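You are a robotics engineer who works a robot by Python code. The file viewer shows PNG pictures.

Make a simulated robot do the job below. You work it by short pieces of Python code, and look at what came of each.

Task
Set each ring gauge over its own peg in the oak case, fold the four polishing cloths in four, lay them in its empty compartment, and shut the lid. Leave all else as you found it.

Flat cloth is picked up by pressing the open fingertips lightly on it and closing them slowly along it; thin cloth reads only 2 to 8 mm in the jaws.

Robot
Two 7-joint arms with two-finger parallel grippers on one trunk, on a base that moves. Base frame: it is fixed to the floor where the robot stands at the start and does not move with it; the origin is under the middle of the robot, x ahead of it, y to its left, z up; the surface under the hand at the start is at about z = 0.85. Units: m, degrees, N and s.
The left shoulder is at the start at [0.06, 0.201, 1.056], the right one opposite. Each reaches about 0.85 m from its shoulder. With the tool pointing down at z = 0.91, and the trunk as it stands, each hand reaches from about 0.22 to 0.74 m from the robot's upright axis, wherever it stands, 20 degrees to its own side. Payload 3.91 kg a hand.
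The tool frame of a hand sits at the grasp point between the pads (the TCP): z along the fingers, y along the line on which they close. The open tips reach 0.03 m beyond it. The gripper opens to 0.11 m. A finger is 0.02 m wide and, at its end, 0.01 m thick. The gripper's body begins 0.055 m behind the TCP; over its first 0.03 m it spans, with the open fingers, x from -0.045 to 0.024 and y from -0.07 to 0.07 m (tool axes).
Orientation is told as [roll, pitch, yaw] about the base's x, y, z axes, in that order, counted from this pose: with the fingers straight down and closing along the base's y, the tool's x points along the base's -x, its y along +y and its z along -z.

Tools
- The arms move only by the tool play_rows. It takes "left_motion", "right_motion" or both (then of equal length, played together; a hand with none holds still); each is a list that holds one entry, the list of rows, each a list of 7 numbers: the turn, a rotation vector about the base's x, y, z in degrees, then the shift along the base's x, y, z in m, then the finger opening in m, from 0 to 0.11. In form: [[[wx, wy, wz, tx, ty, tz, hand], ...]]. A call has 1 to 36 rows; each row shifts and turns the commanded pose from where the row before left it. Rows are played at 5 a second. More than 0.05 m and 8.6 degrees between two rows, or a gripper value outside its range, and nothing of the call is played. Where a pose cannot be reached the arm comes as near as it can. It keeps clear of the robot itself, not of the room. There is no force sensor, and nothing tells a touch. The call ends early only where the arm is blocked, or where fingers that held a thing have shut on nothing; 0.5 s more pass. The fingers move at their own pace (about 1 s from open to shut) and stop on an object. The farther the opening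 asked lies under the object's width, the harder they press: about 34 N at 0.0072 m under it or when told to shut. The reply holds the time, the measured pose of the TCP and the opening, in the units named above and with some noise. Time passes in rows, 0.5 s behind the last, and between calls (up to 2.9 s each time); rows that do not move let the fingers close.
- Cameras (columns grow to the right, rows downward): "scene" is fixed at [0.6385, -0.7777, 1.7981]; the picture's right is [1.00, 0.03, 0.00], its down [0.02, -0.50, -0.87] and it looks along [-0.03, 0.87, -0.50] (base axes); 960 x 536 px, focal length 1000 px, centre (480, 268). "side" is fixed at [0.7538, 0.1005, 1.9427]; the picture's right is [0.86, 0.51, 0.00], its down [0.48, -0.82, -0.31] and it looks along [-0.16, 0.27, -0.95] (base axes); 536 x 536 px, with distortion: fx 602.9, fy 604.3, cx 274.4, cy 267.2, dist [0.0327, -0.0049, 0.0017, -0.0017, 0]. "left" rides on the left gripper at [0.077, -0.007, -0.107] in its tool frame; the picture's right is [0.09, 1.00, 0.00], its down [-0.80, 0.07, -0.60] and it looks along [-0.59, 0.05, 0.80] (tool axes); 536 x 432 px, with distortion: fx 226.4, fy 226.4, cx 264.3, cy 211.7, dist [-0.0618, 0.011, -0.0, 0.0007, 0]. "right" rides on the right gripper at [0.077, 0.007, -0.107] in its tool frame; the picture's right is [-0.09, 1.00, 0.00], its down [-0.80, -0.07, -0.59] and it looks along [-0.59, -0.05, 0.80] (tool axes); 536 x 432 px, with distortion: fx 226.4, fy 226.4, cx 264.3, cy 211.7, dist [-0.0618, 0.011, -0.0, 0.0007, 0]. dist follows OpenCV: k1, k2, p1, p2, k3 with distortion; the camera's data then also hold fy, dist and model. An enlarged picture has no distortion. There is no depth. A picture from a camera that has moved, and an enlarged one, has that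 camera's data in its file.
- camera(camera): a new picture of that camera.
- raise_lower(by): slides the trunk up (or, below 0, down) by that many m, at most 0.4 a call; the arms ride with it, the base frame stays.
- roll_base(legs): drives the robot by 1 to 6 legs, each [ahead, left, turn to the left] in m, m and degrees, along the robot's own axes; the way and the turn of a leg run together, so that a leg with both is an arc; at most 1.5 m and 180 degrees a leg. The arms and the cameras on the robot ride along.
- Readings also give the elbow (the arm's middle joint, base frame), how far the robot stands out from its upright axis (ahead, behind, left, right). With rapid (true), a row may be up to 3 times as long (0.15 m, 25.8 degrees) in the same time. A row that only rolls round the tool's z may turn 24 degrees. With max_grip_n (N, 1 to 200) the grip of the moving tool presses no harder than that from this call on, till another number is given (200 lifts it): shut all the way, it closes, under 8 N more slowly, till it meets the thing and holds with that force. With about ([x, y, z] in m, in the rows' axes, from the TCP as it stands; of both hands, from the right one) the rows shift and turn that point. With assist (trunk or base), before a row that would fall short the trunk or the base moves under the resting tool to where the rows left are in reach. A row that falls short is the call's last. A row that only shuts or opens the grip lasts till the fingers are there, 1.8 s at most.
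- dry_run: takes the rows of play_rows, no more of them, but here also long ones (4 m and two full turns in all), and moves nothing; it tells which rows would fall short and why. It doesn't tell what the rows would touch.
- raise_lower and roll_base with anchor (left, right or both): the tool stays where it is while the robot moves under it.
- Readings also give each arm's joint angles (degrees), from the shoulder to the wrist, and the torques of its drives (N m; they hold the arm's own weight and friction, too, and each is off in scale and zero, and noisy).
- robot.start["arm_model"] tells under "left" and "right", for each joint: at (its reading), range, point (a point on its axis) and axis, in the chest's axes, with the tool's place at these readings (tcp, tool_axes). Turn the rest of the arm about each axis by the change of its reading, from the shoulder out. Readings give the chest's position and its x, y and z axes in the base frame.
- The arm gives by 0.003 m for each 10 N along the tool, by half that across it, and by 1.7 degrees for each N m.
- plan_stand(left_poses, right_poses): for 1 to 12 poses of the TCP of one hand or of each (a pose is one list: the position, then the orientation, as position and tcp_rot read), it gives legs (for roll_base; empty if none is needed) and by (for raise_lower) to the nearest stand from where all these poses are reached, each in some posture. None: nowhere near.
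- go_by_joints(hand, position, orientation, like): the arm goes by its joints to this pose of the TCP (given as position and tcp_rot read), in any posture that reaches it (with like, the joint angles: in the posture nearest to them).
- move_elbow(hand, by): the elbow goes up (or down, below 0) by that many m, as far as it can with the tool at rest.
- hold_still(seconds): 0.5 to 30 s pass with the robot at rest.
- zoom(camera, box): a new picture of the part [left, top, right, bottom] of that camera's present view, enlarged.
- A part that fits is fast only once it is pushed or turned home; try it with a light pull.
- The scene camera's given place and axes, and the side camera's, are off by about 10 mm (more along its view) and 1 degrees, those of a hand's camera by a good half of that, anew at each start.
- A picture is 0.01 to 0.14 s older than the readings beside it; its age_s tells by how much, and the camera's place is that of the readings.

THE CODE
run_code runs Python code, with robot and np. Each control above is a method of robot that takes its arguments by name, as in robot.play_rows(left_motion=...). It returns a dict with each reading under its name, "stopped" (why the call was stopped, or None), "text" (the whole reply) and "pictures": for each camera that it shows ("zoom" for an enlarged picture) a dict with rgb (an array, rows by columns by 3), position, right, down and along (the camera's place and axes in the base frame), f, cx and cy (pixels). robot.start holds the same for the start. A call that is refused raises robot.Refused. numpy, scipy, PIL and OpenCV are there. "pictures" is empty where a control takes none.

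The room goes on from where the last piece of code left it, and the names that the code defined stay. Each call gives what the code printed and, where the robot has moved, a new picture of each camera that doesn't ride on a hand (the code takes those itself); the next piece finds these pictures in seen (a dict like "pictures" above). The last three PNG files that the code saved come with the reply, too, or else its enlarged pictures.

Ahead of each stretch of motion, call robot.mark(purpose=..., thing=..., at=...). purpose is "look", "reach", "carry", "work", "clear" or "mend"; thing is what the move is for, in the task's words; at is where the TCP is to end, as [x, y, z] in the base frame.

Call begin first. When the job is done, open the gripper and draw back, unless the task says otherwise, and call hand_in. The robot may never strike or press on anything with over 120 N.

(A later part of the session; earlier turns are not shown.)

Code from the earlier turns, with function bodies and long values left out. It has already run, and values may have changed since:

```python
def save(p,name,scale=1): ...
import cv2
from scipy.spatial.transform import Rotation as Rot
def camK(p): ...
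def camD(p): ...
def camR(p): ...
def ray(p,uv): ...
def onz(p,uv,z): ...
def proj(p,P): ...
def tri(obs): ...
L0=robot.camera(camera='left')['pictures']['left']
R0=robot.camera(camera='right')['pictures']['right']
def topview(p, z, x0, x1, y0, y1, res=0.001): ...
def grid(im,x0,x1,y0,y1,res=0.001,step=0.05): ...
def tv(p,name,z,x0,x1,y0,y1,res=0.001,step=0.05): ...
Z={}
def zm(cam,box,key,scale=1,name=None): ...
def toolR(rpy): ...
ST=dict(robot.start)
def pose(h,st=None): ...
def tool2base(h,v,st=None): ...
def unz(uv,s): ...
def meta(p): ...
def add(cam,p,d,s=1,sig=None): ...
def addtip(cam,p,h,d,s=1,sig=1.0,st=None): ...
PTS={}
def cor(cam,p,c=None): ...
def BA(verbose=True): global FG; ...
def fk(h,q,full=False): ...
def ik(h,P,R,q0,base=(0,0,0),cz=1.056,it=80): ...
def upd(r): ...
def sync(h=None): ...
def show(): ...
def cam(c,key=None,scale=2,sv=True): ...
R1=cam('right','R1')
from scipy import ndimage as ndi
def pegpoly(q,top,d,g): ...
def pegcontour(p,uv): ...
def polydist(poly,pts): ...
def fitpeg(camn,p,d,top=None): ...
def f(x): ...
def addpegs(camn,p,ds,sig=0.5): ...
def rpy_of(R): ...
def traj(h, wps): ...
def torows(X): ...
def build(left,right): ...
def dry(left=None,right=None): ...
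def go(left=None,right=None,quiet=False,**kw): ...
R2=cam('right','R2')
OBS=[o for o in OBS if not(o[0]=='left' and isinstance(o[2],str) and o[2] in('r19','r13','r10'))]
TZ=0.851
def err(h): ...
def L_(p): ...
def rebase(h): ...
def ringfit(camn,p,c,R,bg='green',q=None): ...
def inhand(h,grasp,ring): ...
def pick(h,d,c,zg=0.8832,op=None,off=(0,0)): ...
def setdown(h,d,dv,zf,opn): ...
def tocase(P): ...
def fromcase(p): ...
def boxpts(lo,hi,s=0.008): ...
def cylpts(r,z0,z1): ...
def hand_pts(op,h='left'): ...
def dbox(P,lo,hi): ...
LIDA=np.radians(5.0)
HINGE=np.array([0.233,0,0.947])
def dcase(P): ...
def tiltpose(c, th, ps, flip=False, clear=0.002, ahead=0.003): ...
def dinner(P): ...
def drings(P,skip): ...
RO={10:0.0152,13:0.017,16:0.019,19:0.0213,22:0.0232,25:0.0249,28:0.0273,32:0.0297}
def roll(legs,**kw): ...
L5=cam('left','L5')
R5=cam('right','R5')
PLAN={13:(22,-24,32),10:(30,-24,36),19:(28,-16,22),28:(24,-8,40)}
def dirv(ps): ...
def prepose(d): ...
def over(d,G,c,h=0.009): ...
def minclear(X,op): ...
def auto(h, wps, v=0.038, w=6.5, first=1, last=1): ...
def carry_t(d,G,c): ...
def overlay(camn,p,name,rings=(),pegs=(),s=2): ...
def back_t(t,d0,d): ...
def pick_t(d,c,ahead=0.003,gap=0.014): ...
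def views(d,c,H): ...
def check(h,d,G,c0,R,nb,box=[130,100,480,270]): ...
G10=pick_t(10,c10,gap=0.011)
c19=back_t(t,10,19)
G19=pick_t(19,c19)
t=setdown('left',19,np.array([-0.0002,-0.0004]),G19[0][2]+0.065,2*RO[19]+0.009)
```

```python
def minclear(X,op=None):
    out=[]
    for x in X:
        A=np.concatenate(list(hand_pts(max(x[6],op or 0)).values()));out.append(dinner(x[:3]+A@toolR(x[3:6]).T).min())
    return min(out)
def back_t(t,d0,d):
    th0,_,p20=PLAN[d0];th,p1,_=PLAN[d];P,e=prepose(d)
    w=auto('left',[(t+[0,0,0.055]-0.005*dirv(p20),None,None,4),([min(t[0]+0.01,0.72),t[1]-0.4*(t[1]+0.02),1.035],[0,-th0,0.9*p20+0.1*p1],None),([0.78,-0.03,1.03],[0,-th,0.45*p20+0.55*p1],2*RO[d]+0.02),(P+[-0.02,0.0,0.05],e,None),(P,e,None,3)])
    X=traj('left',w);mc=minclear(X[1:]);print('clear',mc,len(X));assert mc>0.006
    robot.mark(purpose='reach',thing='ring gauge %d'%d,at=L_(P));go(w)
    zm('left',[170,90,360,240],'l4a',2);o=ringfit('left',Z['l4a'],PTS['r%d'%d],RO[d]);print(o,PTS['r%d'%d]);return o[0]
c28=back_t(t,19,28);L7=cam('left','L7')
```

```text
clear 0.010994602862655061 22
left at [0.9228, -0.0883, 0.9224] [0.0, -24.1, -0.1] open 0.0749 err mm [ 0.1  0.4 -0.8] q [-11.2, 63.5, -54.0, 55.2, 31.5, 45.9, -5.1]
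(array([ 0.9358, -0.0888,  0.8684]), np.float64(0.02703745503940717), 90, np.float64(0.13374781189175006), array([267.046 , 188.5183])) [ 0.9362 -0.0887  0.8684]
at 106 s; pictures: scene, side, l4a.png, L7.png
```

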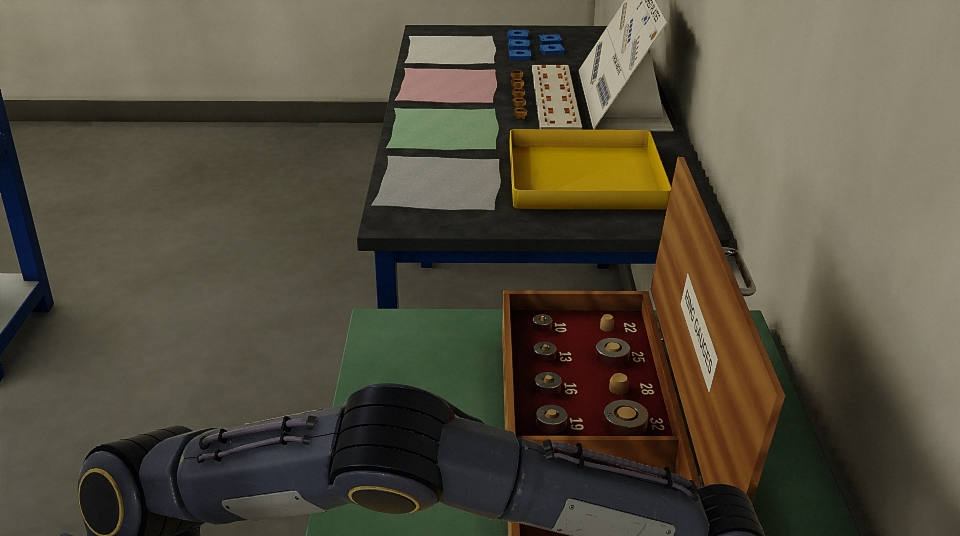

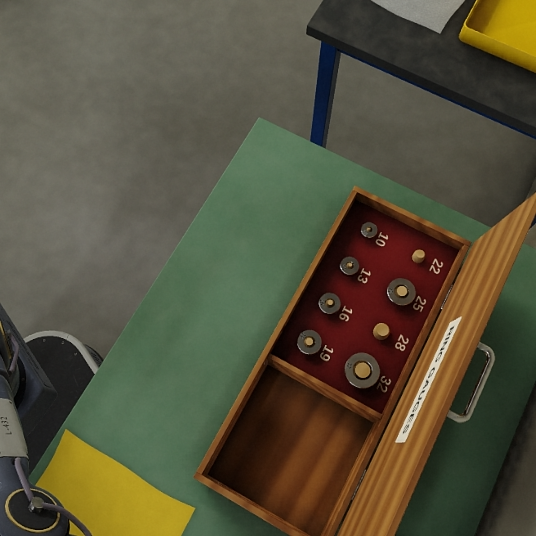

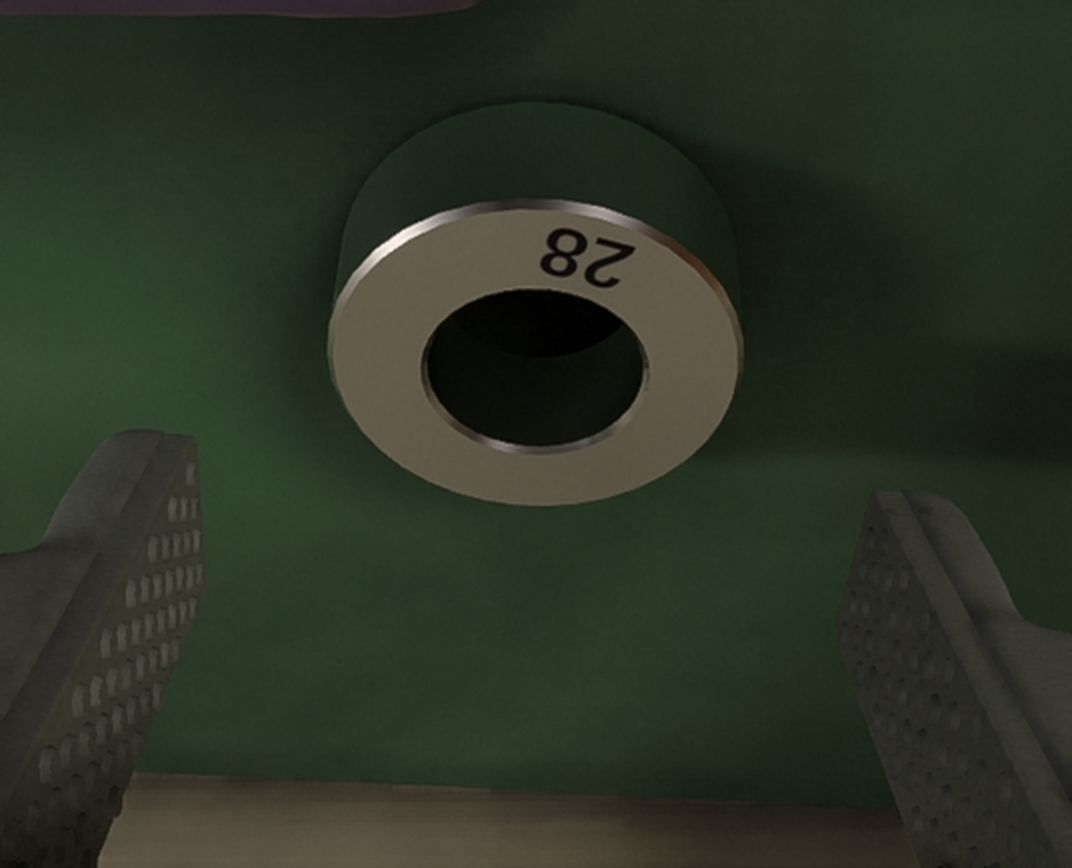

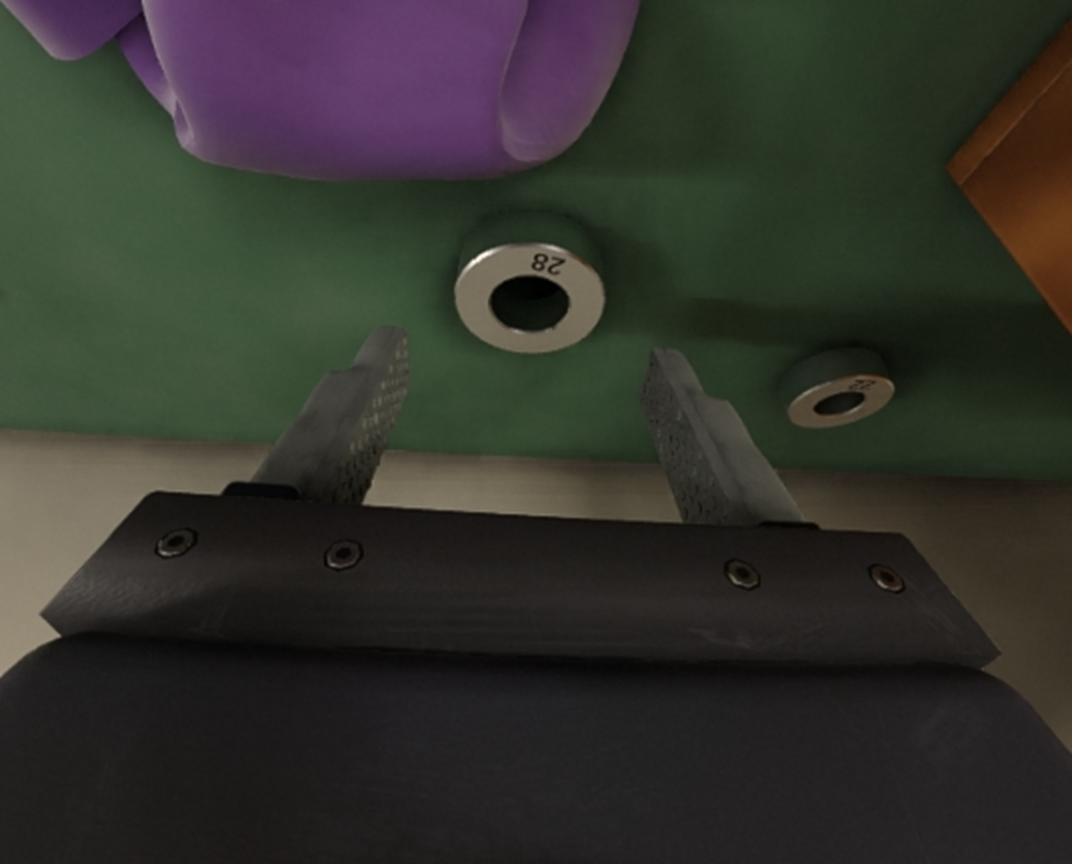

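```python
zm('left',[380,60,535,230],'l7a',2,'tmp.jpg');o=ringfit('left',Z['l7a'],PTS['r22'],0.023);print(o,PTS['r22'])
OBS.append(('left',meta(Z['l7a']),'r22',o[4],1.0))
print('case back right foot',onz(cor('left',L7),unz((947,167),2),0.851),fromcase([0.2285,0,0]))
PLAN[28]=(24,0,48)
def carry_t(d,G,c,via=[0.76,-0.02,1.03]):
    th,p1,p2=PLAN[d];t,e=over(d,G,c);g=G[0]
    w=auto('left',[(g+[-0.015,0.0,0.075],None,None,4),(via,[0,-th,0.6*p1+0.4*p2],None),([min(t[0]-0.02,0.75),t[1]-0.4*(t[1]+0.02),1.035],[0,-th,0.1*p1+0.9*p2],None),(t+[-0.003,-0.006,0.025],e,None),(t,e,None,3)])
    X=traj('left',w);mc=minclear(X,2*RO[d]);print('clear',mc,len(X));assert mc>0.008
    robot.mark(purpose='carry',thing='ring gauge %d'%d,at=L_(t));go(w)
G28=pick_t(28,c28,gap=0.012);carry_t(28,G28,c28+0.001*dirv(0),[0.79,-0.03,1.03])
dv,cc=check('left',28,G28,c28,RO[28],[22])
```

```text
(array([0.9819, 0.063 , 0.8684]), np.float64(0.02340536053853061), 89, np.float64(0.25949178978343024), array([207.2689, 364.9823])) [0.9819 0.0641 0.8684]
case back right foot [0.8791 0.0315 0.851 ] [0.879  0.0314 0.    ]
left at [0.9307, -0.088, 0.8843] [0.2, -23.9, -0.1] open 0.0521 err mm [0.4 0.8 1.1] q [-8.3, 67.5, -52.2, 52.9, 32.1, 43.5, -4.8]
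clear 0.02408155745724803 24
left at [0.7945, 0.3786, 0.9773] [0.0, -24.0, 47.8] open 0.0521 err mm [-0.4 -0.6 -0.5] q [23.3, 46.2, -63.9, 58.9, 36.5, 51.6, -3.6]
pred [0.7986 0.3818 0.9615] fit (array([0.799 , 0.3824, 0.9615]), np.float64(0.027140439345200787), 25, np.float64(0.05017077546052781))
shift mm [0.6543 0.7947]
at 115 s; pictures: scene, side, a.png, b.png
```

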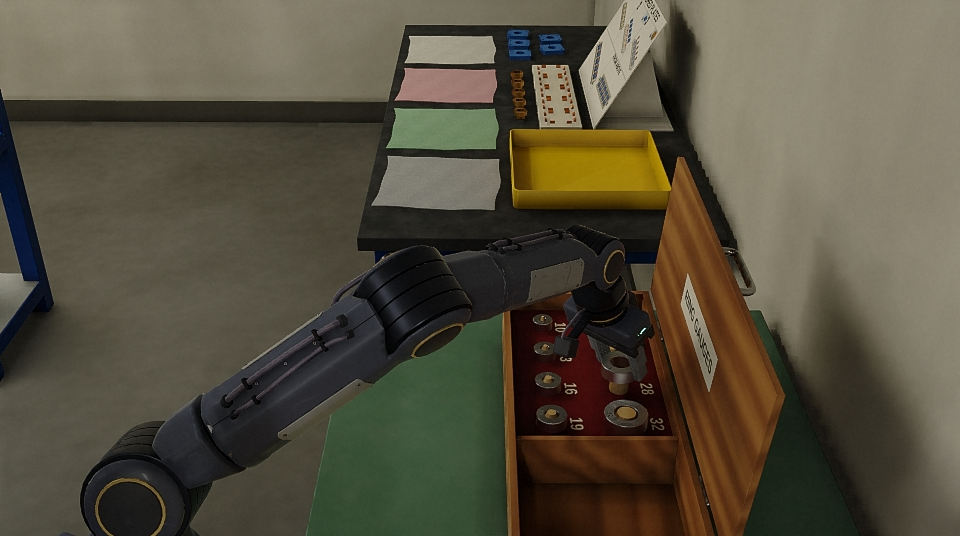

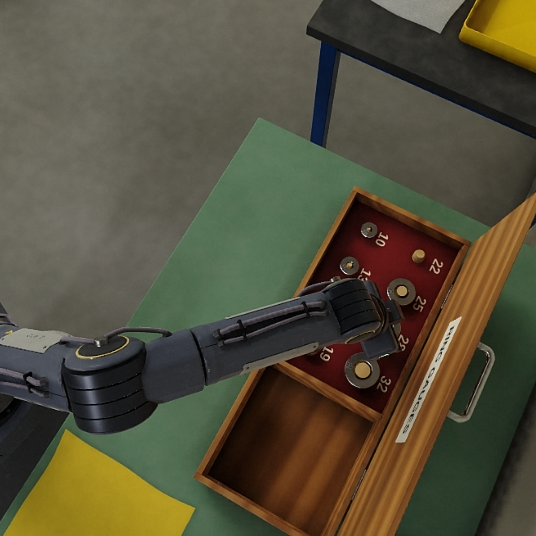

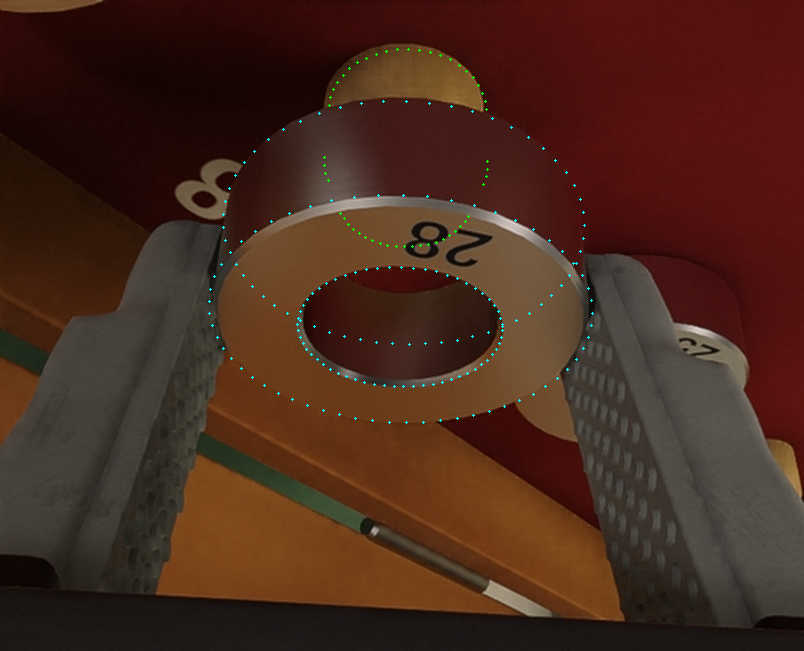

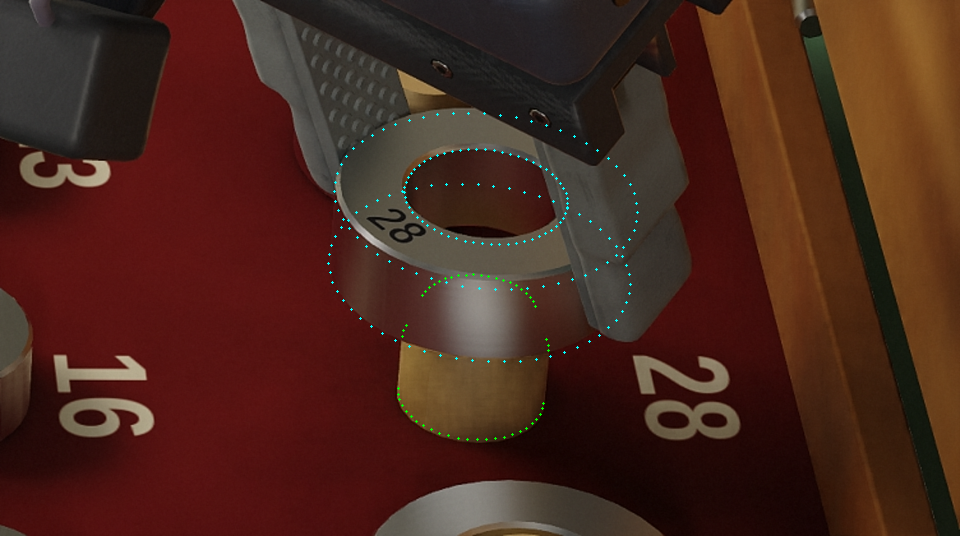

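```python
Sl=cor('scene',Z['s_lid'])
for uv in[(279,483),(322,450),(360,495),(320,531)]:
    d=ray(Sl,unz(uv,1.5))[0];X=Sl['position']+d*(0.3057-0.007-0.018-Sl['position'][1])/d[1];print('cam corner in tool x,z',0.8028-X[0],0.976-X[2])
print('lid foot',tri([(cor('left',Z['l5a']),unz((934,722),2)),(cor('right',Z['r2b']),unz((630,545),2))]))
print('lid foot in',tocase(onz(cor('left',Z['l5a']),unz((941,712),2),0.949)),tocase(onz(cor('left',Z['l5a']),unz((934,724),2),0.949)))
def hand_pts(op,h='left'):
    o=op/2;cy=-0.007 if h=='left' else 0.007
    cb=boxpts([-.015,cy-.024,-.03],[.015,cy+.024,.003])@Rot.from_euler('y',-36.5,degrees=True).as_matrix().T+[0.077,0,-0.107]
    return {'fing':np.concatenate([boxpts([-.01,o,0.008],[.01,o+.011,.0286]),boxpts([-.01,-o-.011,0.008],[.01,-o,.0286]),boxpts([-.011,o,-.055],[.011,o+.016,.008]),boxpts([-.011,-o-.016,-.055],[.011,-o,.008])]),
     'body':np.concatenate([boxpts([-.024,-max(.056,o+.016),-.11],[.024,max(.056,o+.016),-.055],.005),boxpts([-.046,-.022,-.115],[-.024,.022,-.07])]),
     'wrist':np.concatenate([cylpts(.042,-.17,-.11),cylpts(.055,-.24,-.17)]),'cam':cb}
def dcase(P):
    c=tocase(P);d=dbox(c,[0,0,0.85],[0.229,0.569,0.945])
    l=(c-HINGE)@Rot.from_euler('y',LIDA).as_matrix()
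    return np.minimum(d,dbox(l,[-0.002,0,0],[0.010,0.569,0.236]))
cp=np.array(ST['chest position']);ax=np.array(ST['chest axes']);SH=cp+ax.T@np.array([0.0587,0.2009,0.0004]) if ax[0][1]<0 else cp+ax@np.array([0.0587,0.2009,0.0004]);print(SH,ax,ST['left_elbow'])
hp=hand_pts(0.058)
for th in(42,45,48,51,54):
    out=[]
    for ps in(58,61,64,67):
        P,R=tiltpose(PTS['r22'],th,ps,ahead=0.002);A={k:P+v@R.T for k,v in hp.items()};W=P-0.205*R[:,2]
        out.append('%d: '%ps+','.join('%.0f'%(1000*dcase(v).min()) for v in A.values())+' reach %.3f'%np.linalg.norm(W-SH))
    print(th,'tab %.0f'%(1000*(min(A[k][:,2].min() for k in('body','cam','wrist'))-TZ)),' | '.join(out))
```

```text
cam corner in tool x,z 0.10390238220374792 -0.13766040160059
cam corner in tool x,z 0.08641099245492168 -0.15469727505032926
cam corner in tool x,z 0.06907033282331365 -0.13243914257521316
cam corner in tool x,z 0.08522179365035365 -0.11356927668948313
lid foot (array([0.8789, 0.0265, 0.9557]), [[0.7, -0.2], [-1.2, 0.5]])
lid foot in [0.2336 0.0002 0.949 ] [0.2413 0.0003 0.949 ]
[0.2727 0.0113 1.0566] [[ 0.9227 -0.3854 -0.0016]
 [ 0.3854  0.9227 -0.0009]
 [ 0.0018  0.0002  1.    ]] [0.545, 0.083, 1.243]
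42 tab 43 58: 33,-0,17,76 reach 0.634 | 61: 34,3,21,81 reach 0.641 | 64: 34,7,26,87 reach 0.649 | 67: 35,11,31,92 reach 0.656
45 tab 35 58: 32,0,20,78 reach 0.631 | 61: 33,4,25,84 reach 0.638 | 64: 34,8,29,90 reach 0.646 | 67: 35,12,34,95 reach 0.654
48 tab 28 58: 30,2,23,81 reach 0.628 | 61: 32,5,27,86 reach 0.636 | 64: 34,8,32,92 reach 0.644 | 67: 35,12,37,97 reach 0.653
51 tab 20 58: 28,1,26,83 reach 0.625 | 61: 31,5,31,88 reach 0.634 | 64: 33,9,36,94 reach 0.642 | 67: 36,13,41,99 reach 0.651
54 tab 12 58: 27,2,30,84 reach 0.623 | 61: 30,6,35,90 reach 0.632 | 64: 33,10,40,95 reach 0.641 | 67: 37,14,45,101 reach 0.650
at 115 s; pictures: none, as the robot has not moved
```

```python
def hand_pts(op,h='left'):
    o=op/2;cy=-0.007 if h=='left' else 0.007
    cb=boxpts([-.014,cy-.022,-.015],[.014,cy+.022,.015])@Rot.from_euler('y',-40,degrees=True).as_matrix().T+[0.086,0,-0.132]
    return {'fing':np.concatenate([boxpts([-.01,o,0.008],[.01,o+.011,.0286]),boxpts([-.01,-o-.011,0.008],[.01,-o,.0286]),boxpts([-.011,o,-.055],[.011,o+.016,.008]),boxpts([-.011,-o-.016,-.055],[.011,-o,.008])]),
     'body':np.concatenate([boxpts([-.024,-max(.056,o+.016),-.11],[.024,max(.056,o+.016),-.055],.005),boxpts([-.046,-.022,-.115],[-.024,.022,-.07])]),
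     'wrist':np.concatenate([cylpts(.042,-.17,-.11),cylpts(.055,-.24,-.17)]),'cam':cb}
PLAN[22]=(50,62.5,50)
P,R=tiltpose(PTS['p22'],50,50,ahead=0.002);P=P+[0,0,0.065];A={k:P+v@R.T for k,v in hand_pts(0.057).items()}
print({k:(round(1000*dinner(v).min()),round(1000*drings(v,22).min())) for k,v in A.items()})
t=setdown('left',28,np.array([0.0003,0.0003]),G28[0][2]+0.065,2*RO[28]+0.008)
lat=dirv(62.5-90);P22,R22=tiltpose(PTS['r22'],50,62.5,ahead=0.002);P22=P22+0.003*lat;e22=[0,-50,62.5]
pre=P22-0.06*dirv(62.5)+[0,0,0.04]
w=auto('left',[(t+[0,0,0.055]-0.005*dirv(48),None,None,4),([0.76,0.22,1.035],[0,-30,48],None),([0.79,0.0,1.03],[0,-40,50],0.058),([0.87,-0.055,0.99],[0,-48,58],None),(pre,e22,None,4)])
X=traj('left',w);print([round(1000*minclear(X[i:i+1])) for i in range(len(X))]);dry(w)
```

```text
{'fing': (14, 6), 'body': (54, 25), 'wrist': (65, 47), 'cam': (12, 13)}
left at [0.7958, 0.3792, 0.9494] [-0.1, -24.2, 47.9] open 0.0521 err mm [1.  0.3 0.1] q [24.5, 48.0, -62.0, 60.4, 37.6, 48.0, -4.4]
[-4.42, -17.38, -3.64, -4.41, -0.14, 0.22, -0.01]
[19, 19, 21, 32, 38, 44, 56, 59, 63, 65, 74, 71, 60, 59, 57, 53, 54, 52, 34, 22, 23, 25]
every row is in reach
at 118 s; pictures: scene, side
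```

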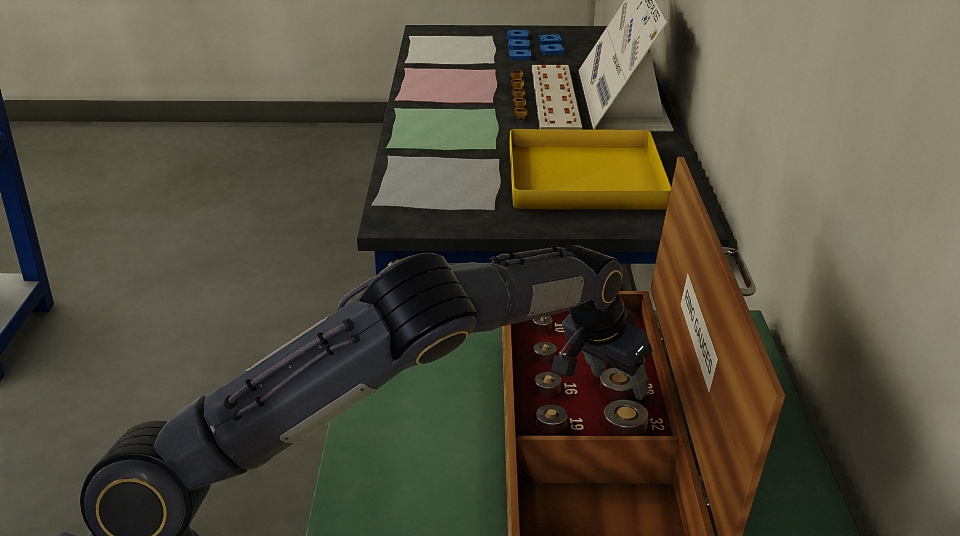

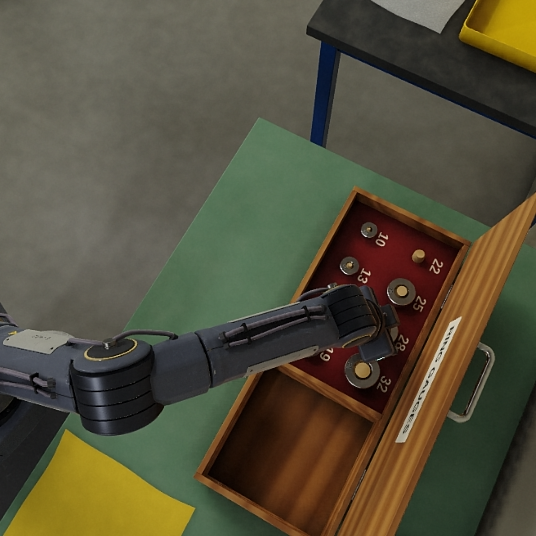

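```python
robot.mark(purpose='reach',thing='ring gauge 22',at=L_(pre));go(w)
L8=cam('left','L8');zm('left',[170,90,360,240],'l4a',2);o=ringfit('left',Z['l4a'],PTS['r22'],RO[22]);print(o,PTS['r22'])
rebase('left')
w2=[(3,P22-0.022*dirv(62.5)+[0,0,0.02],e22,None),(7,P22,e22,None)]
X=traj('left',w2);print([round(1000*minclear(X[i:i+1])) for i in range(len(X))]);dry(w2)
```

```text
left at [0.9485, -0.0063, 0.9192] [0.2, -50.2, 62.2] open 0.057 err mm [-0.3 -0.3  0.2] q [-8.5, 88.8, -94.5, 34.1, 27.2, 63.7, 73.7]
(array([0.9829, 0.0607, 0.8684]), np.float64(0.022548700933859574), 66, np.float64(0.23353933755651707), array([266.6879, 205.2547])) [0.9819 0.0641 0.8684]
[25, 24, 13, 8, 8, 8, 8, 8]
every row is in reach
at 123 s; pictures: scene, side, L8.png, l4a.png
```

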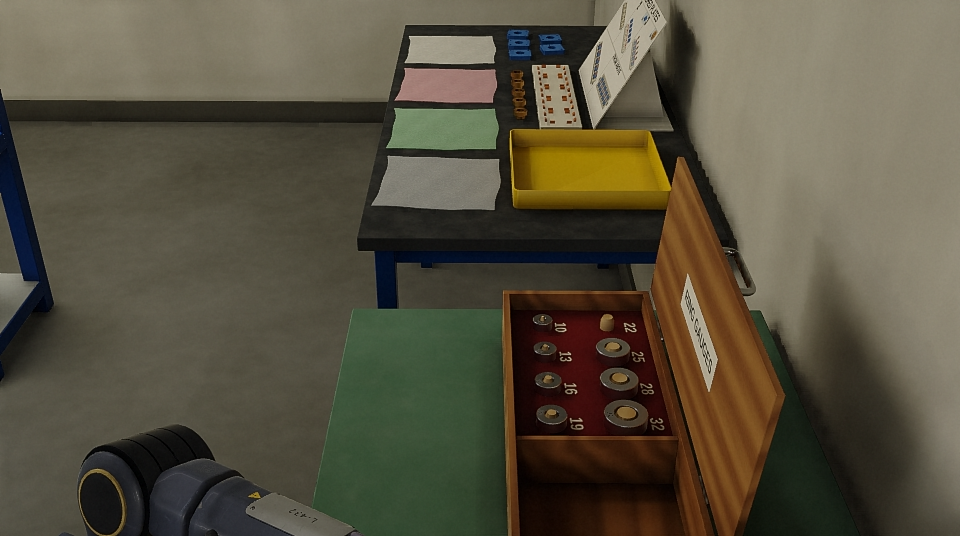

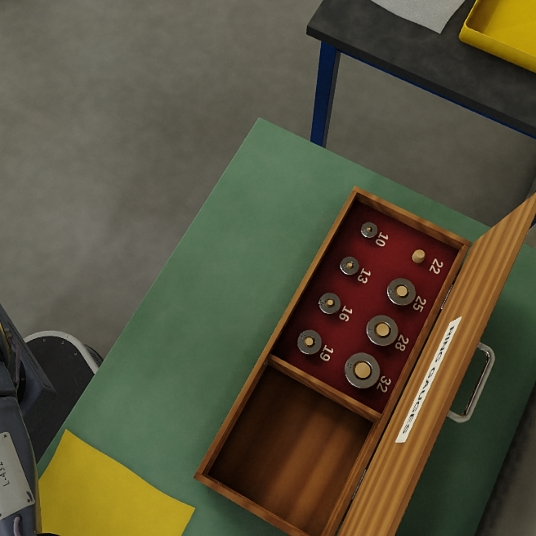

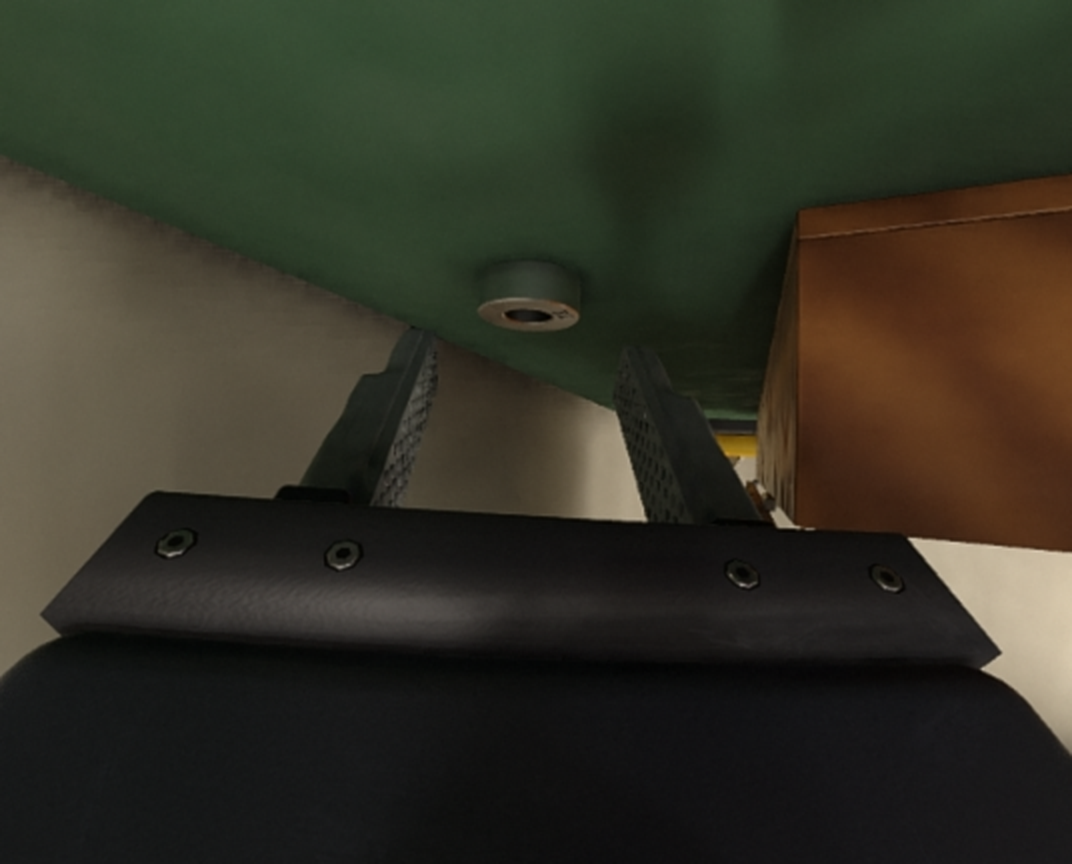

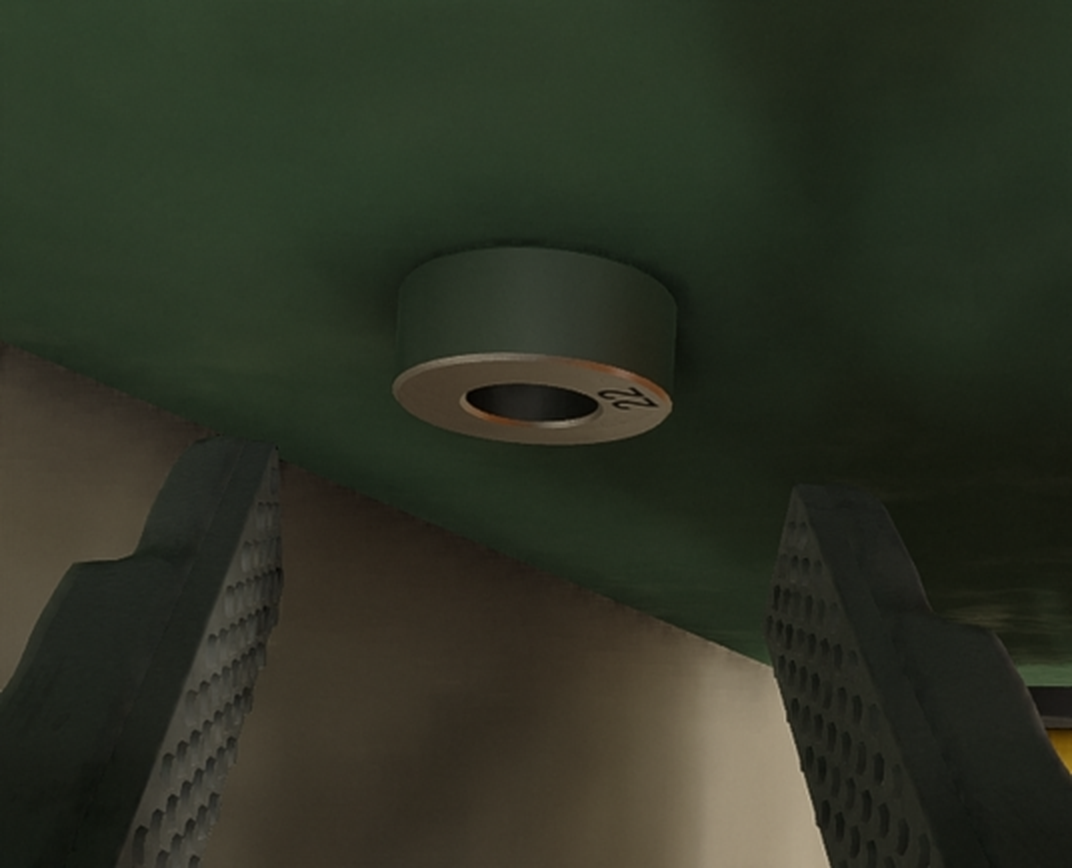

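```python
cf=onz(cor('left',L8),unz((800,210),2),0.851);dl=(cf-[0.879,0.0314,0.851]);print(cf,1000*dl@lat,1000*dl@dirv(62.5))
dr=o[0]-PTS['r22'];print(1000*dr@lat,1000*dr@dirv(62.5))
sh=max(dl@lat,0.0015)
P22b=P22+sh*lat-0.001*dirv(62.5)
w2=[(3,P22b-0.022*dirv(62.5)+[0,0,0.02],e22,0.06),(8,P22b,e22,None)]
robot.mark(purpose='reach',thing='ring gauge 22',at=L_(P22b));go(w2);print(ST['left_joint torques'])
assert np.abs(err('left')).max()<0.003
go([(1,None,None,0.0)],max_grip_n=25);G22=pose('left');print(ST['left_joint torques'])
zm('left',[170,120,360,260],'chk_a',2)
c22=PTS['r22']+(0.003+sh)*lat
print(ringfit('left',Z['chk_a'],c22,0.023),c22)
```

```text
[0.8809 0.0285 0.851 ] 2.965510492170365 -1.6824456241180294
2.4751016410433517 -2.61940265843966
left at [0.9793, 0.0458, 0.8784] [0.4, -50.2, 62.1] open 0.06 err mm [ 0.6  0.8 -0.6] q [5.7, 89.8, -93.8, 17.1, 26.0, 65.5, 77.1]
[-8.39, -21.06, -2.79, -1.11, -0.69, -0.23, -0.04]
left at [0.9799, 0.0455, 0.8785] [0.1, -50.0, 62.4] open 0.0452 err mm [ 1.2  0.5 -0.5] q [5.9, 89.7, -93.6, 16.8, 26.1, 65.5, 77.3]
[-7.35, -21.78, -3.25, -0.9, -0.82, -0.2, -0.04]
Traceback (most recent call last):
  File "code45", line 12, in <module>
    print(ringfit('left',Z['chk_a'],c22,0.023),c22)
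          ~~~~~~~^^^^^^^^^^^^^^^^^^^^^^^^^^^^^
  File "code20", line 19, in ringfit
    s=least_squares(lambda x:1000*(np.linalg.norm(E-x[:2],axis=1)-x[2]),[c[0],c[1],R],loss='cauchy',f_scale=0.15,x_scale=1e-3)
  File "code20", line 19, in <lambda>
    s=least_squares(lambda x:1000*(np.linalg.norm(E-x[:2],axis=1)-x[2]),[c[0],c[1],R],loss='cauchy',f_scale=0.15,x_scale=1e-3)
                                                  ~^~~~~~
ValueError: operands could not be broadcast together with shapes (0,) (2,)
at 127 s; pictures: scene, side, chk_a.png
```

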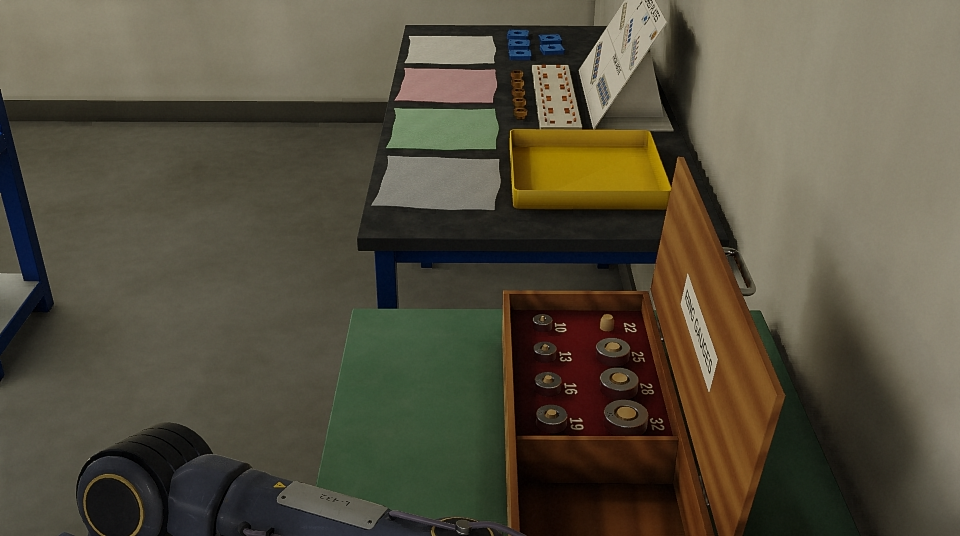

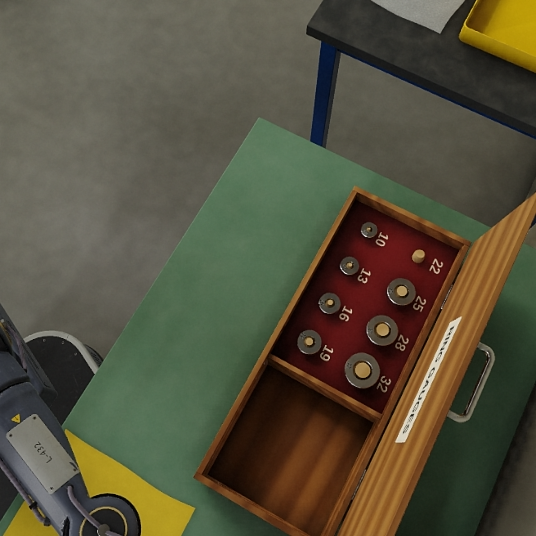

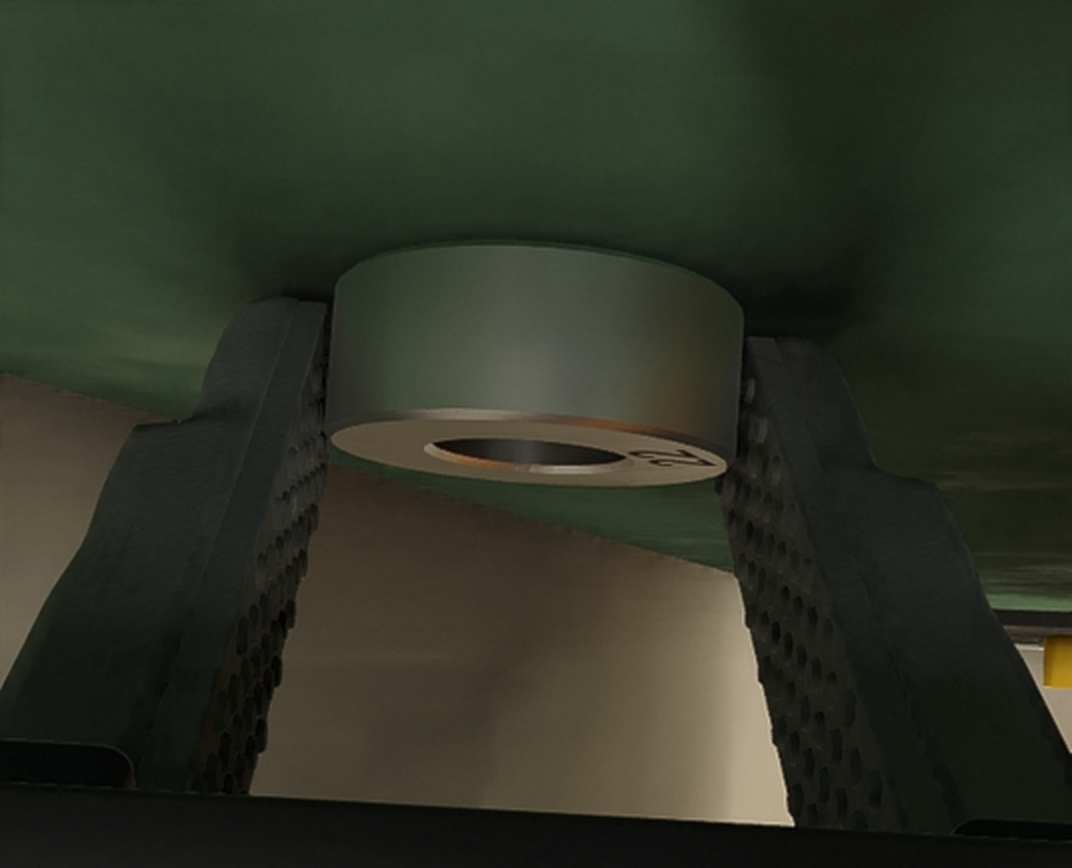

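```python
c22=PTS['r22'].copy()-0.001*dirv(62.5);rel=G22[1].T@(c22-G22[0]);rel[1]=0;c22=G22[0]+G22[1]@rel;print(rel,c22)
rebase('left');g=G22[0];t,e=over(22,G22,c22,0.010)
w=auto('left',[(g-0.022*dirv(62.5)+[0,0,0.02],None,None,3),(g-0.065*dirv(62.5)+[0,0,0.048],None,None,2),([0.87,-0.055,0.99],[0,-50,58],None),([0.78,0.0,1.03],[0,-50,52],None),([0.75,0.25,1.035],[0,-50,50],None),(t+[-0.008,-0.02,0.028],e,None),(t,e,None,3)])
X=traj('left',w);print([round(1000*minclear(X[i:i+1],0.046)) for i in range(len(X))]);dry(w)
robot.mark(purpose='carry',thing='ring gauge 22',at=L_(t));go(w)
zm('left',[170,120,360,260],'chk_a',2,'tmp.jpg');cc=inhand('left',G22,c22);print(cc,PTS['p22']);views(22,cc,0.0174)
zm('side',[385,225,450,290],'sd',1,'tmp.jpg');overlay('side',Z['sd'],'c.png',[(cc,22,0.0174)],[22],1.5)
```

```text
[-0.0029  0.      0.0191] [0.9875 0.0601 0.8684]
[12, 12, 12, 12, 20, 33, 31, 36, 51, 57, 55, 59, 61, 62, 76, 85, 74, 67, 67, 73, 80, 74, 68, 61, 55, 50, 41, 29, 23]
every row is in reach
left at [0.7837, 0.5271, 0.9733] [0.3, -50.1, 49.9] open 0.0452 err mm [-0.8  0.7  0.3] q [48.8, 42.4, -32.7, 57.4, 20.9, 15.9, -5.8]
[0.7942 0.5398 0.9633] [0.7951 0.539  0.9355]
at 133 s; pictures: scene, side, a.png, b.png, c.png
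```

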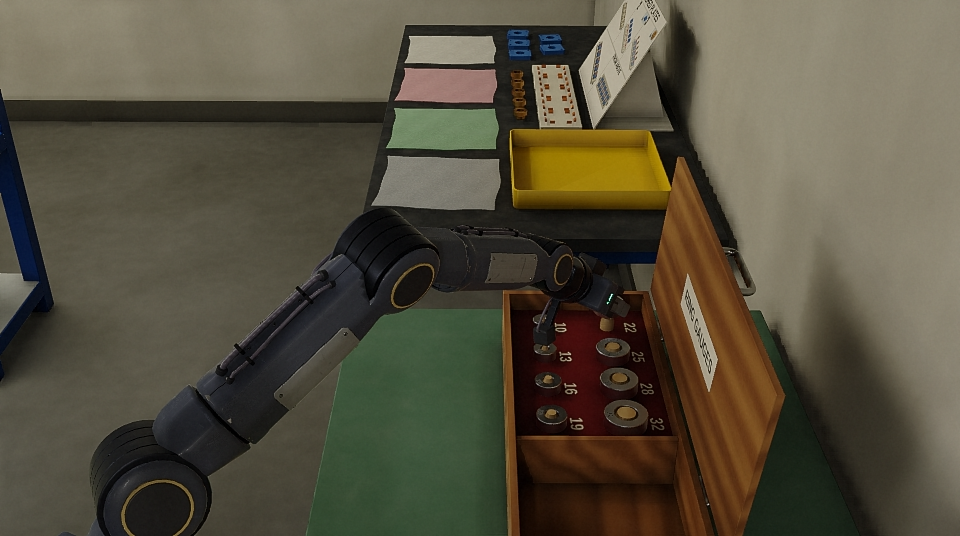

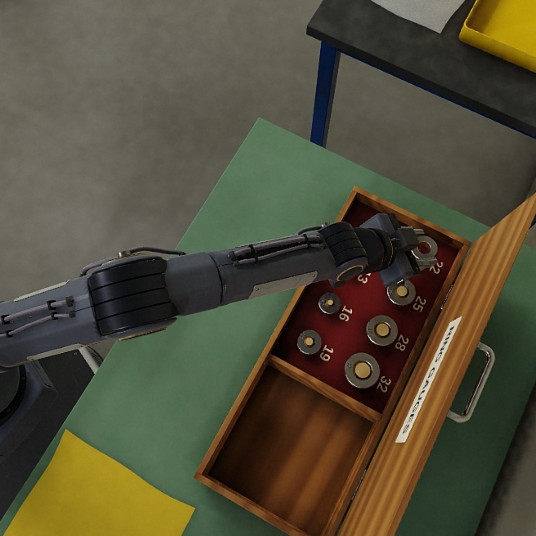

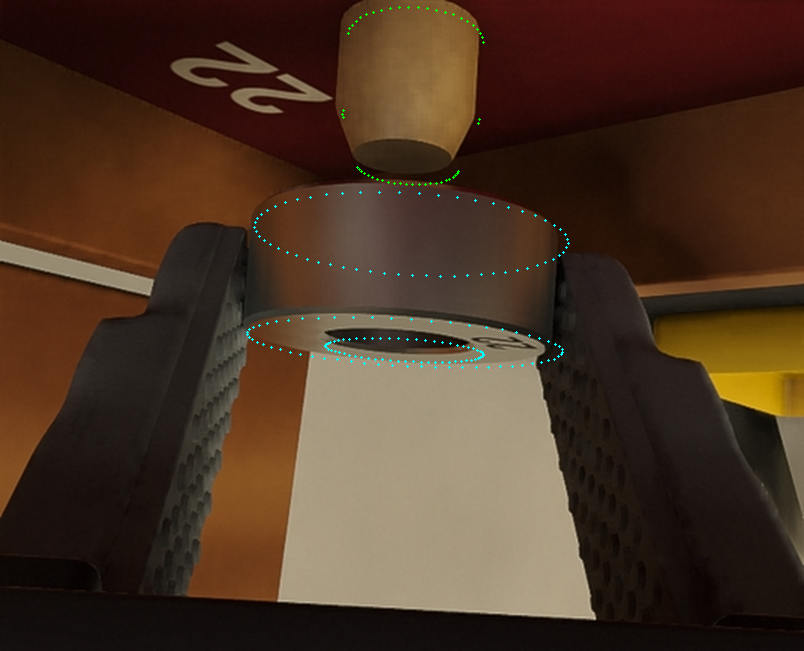

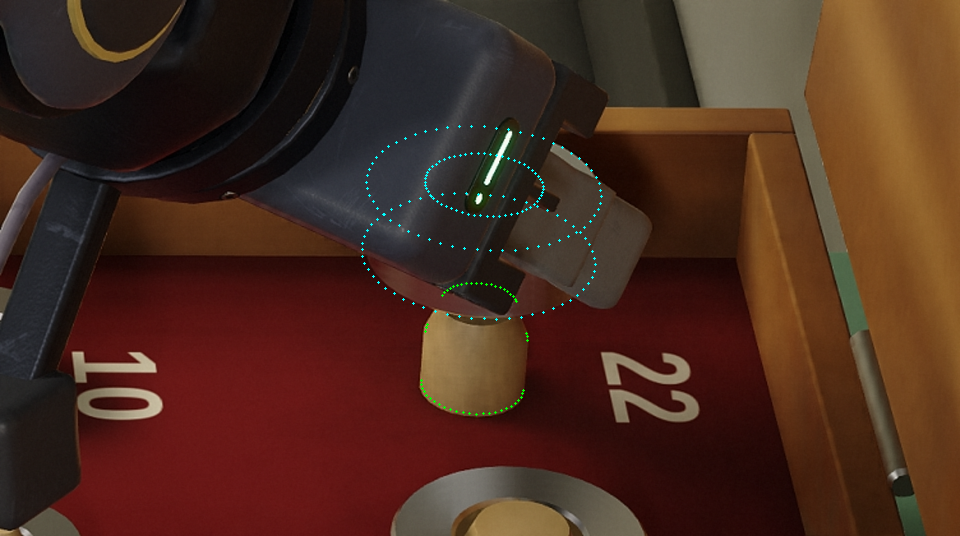

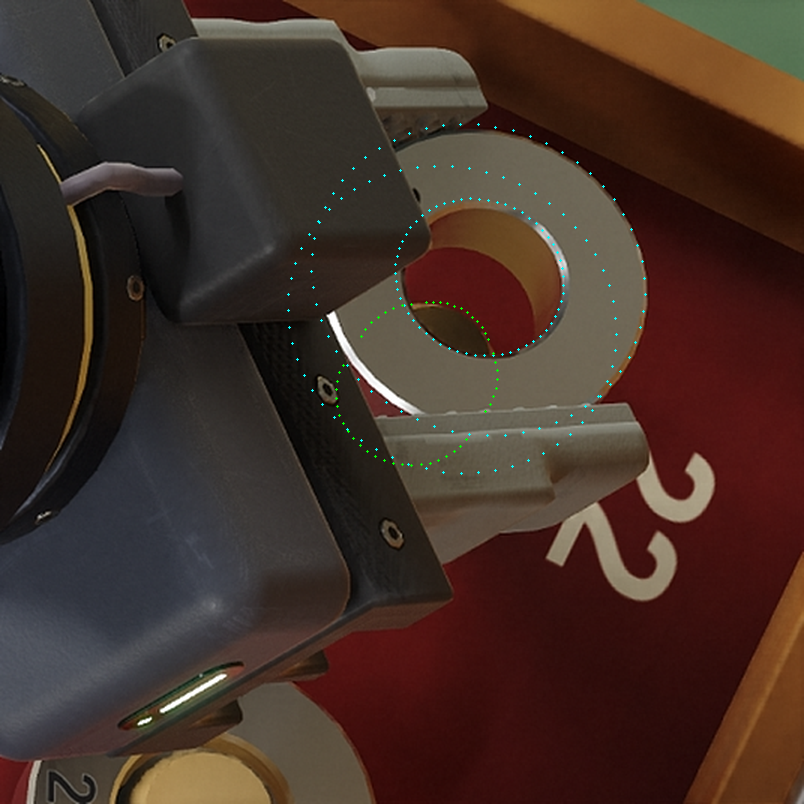

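```python
t=setdown('left',22,np.array([0.0003,-0.0005]),G22[0][2]+0.0648,2*RO[22]+0.010)
w=auto('left',[(t+[0,0,0.05]-0.008*dirv(50),None,None,4),([0.70,0.33,1.06],[0,-35,25],None),([0.62,0.08,1.08],[0,-12,-25],0.06),([0.575,-0.105,1.08],[0,0,-65],None)])
X=traj('left',w);print([round(1000*minclear(X[i:i+1])) for i in range(len(X))]);dry(w)
robot.mark(purpose='clear',thing='ring gauge 22',at=[0.575,-0.105,1.08]);go(w)
zm('side',[280,200,450,400],'d4',1.5)
def hsv(im): return cv2.cvtColor(np.ascontiguousarray(im.astype(np.uint8)),cv2.COLOR_RGB2HSV).astype(int)
def cmask(im,col):
    a=np.asarray(im).astype(float)+1;r,g,b=a[...,0],a[...,1],a[...,2]
    if col=='yellow': return (r>g*1.02)&(r<g*1.42)&(b<0.45*g)&(r>45)
    if col=='pink': return (r>g*1.25)&(b>0.85*g)&(r>b*1.12)&(r>50)
    if col=='cream': return (r>g*0.98)&(r<1.25*g)&(b>0.6*g)&(b<0.93*g)&(r>70)
    if col=='purple': return (b>g*1.2)&(r>g*1.05)&(b>r*0.98)
def outline(camn,p,col,z=0.853,box=(0.35,1.1,-0.72,0.1),res=0.001,at=None):
    im=topview(cor(camn,p),z,*box,res);m=ndi.binary_opening(cmask(im,col),iterations=1);lab,n=ndi.label(m)
    l=np.argmax(np.bincount(lab.ravel())[1:])+1 if at is None else lab[int((box[1]-at[0])/res),int((box[3]-at[1])/res)]
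    m=ndi.binary_fill_holes(lab==l);ij=np.argwhere(m);P=np.c_[box[1]-ij[:,0]*res,box[3]-ij[:,1]*res]
    cs=[P[np.argmax(P@np.array(d))] for d in((-1,1),(1,1),(1,-1),(-1,-1))]
    return dict(P=P,corners=np.array(cs),centre=P.mean(0),area=len(P)*res*res)
for camn,p,col,at in[('right',R1,'yellow',None),('left',L0,'yellow',None),('right',R5,'pink',None),('right',R0,'pink',None),('left',L5,'cream',(0.8,-0.4)),('right',R2,'cream',(0.8,-0.4))]:
    o=outline(camn,p,col,at=at);print(col,o['corners'].round(3).tolist(),o['centre'],o['area']**.5)
```

```text
left at [0.7836, 0.5257, 0.943] [0.3, -50.1, 49.9] open 0.0452 err mm [-0.4 -0.9 -0.3] q [50.1, 44.6, -30.6, 58.3, 21.4, 12.3, -6.5]
[-3.43, -21.7, -1.71, -6.3, 0.08, -1.22, -0.05]
[12, 13, 17, 26, 36, 50, 65, 84, 97, 95, 94, 94, 95, 97, 99, 101, 103, 104, 105, 106, 108, 109, 113, 124, 139, 150, 154]
every row is in reach
left at [0.5743, -0.1051, 1.0798] [0.0, 0.0, -64.9] open 0.0593 err mm [-0.7 -0.1 -0.2] q [-8.8, 6.9, 3.8, 105.2, -20.9, 73.5, -22.7]
yellow [[0.411, -0.027], [0.668, -0.025], [0.674, -0.278], [0.42, -0.284]] [ 0.5471 -0.1552] 0.25798449565816933
yellow [[0.41, -0.028], [0.596, -0.039], [0.672, -0.277], [0.421, -0.284]] [ 0.5357 -0.1628] 0.24455060825931307
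pink [[0.454, -0.34], [0.678, -0.336], [0.682, -0.588], [0.428, -0.595]] [ 0.5571 -0.4681] 0.2555151658904027
pink [[0.42, -0.337], [0.604, -0.344], [0.682, -0.584], [0.43, -0.591]] [ 0.5489 -0.4704] 0.24789513912136316
cream [[0.707, -0.326], [1.089, -0.371], [0.975, -0.578], [0.727, -0.585]] [ 0.8746 -0.4366] 0.29073011539914473
cream [[0.709, -0.329], [0.964, -0.326], [0.954, -0.58], [0.716, -0.583]] [ 0.828  -0.4528] 0.23545487890464278
at 142 s; pictures: scene, side, d4.png
```

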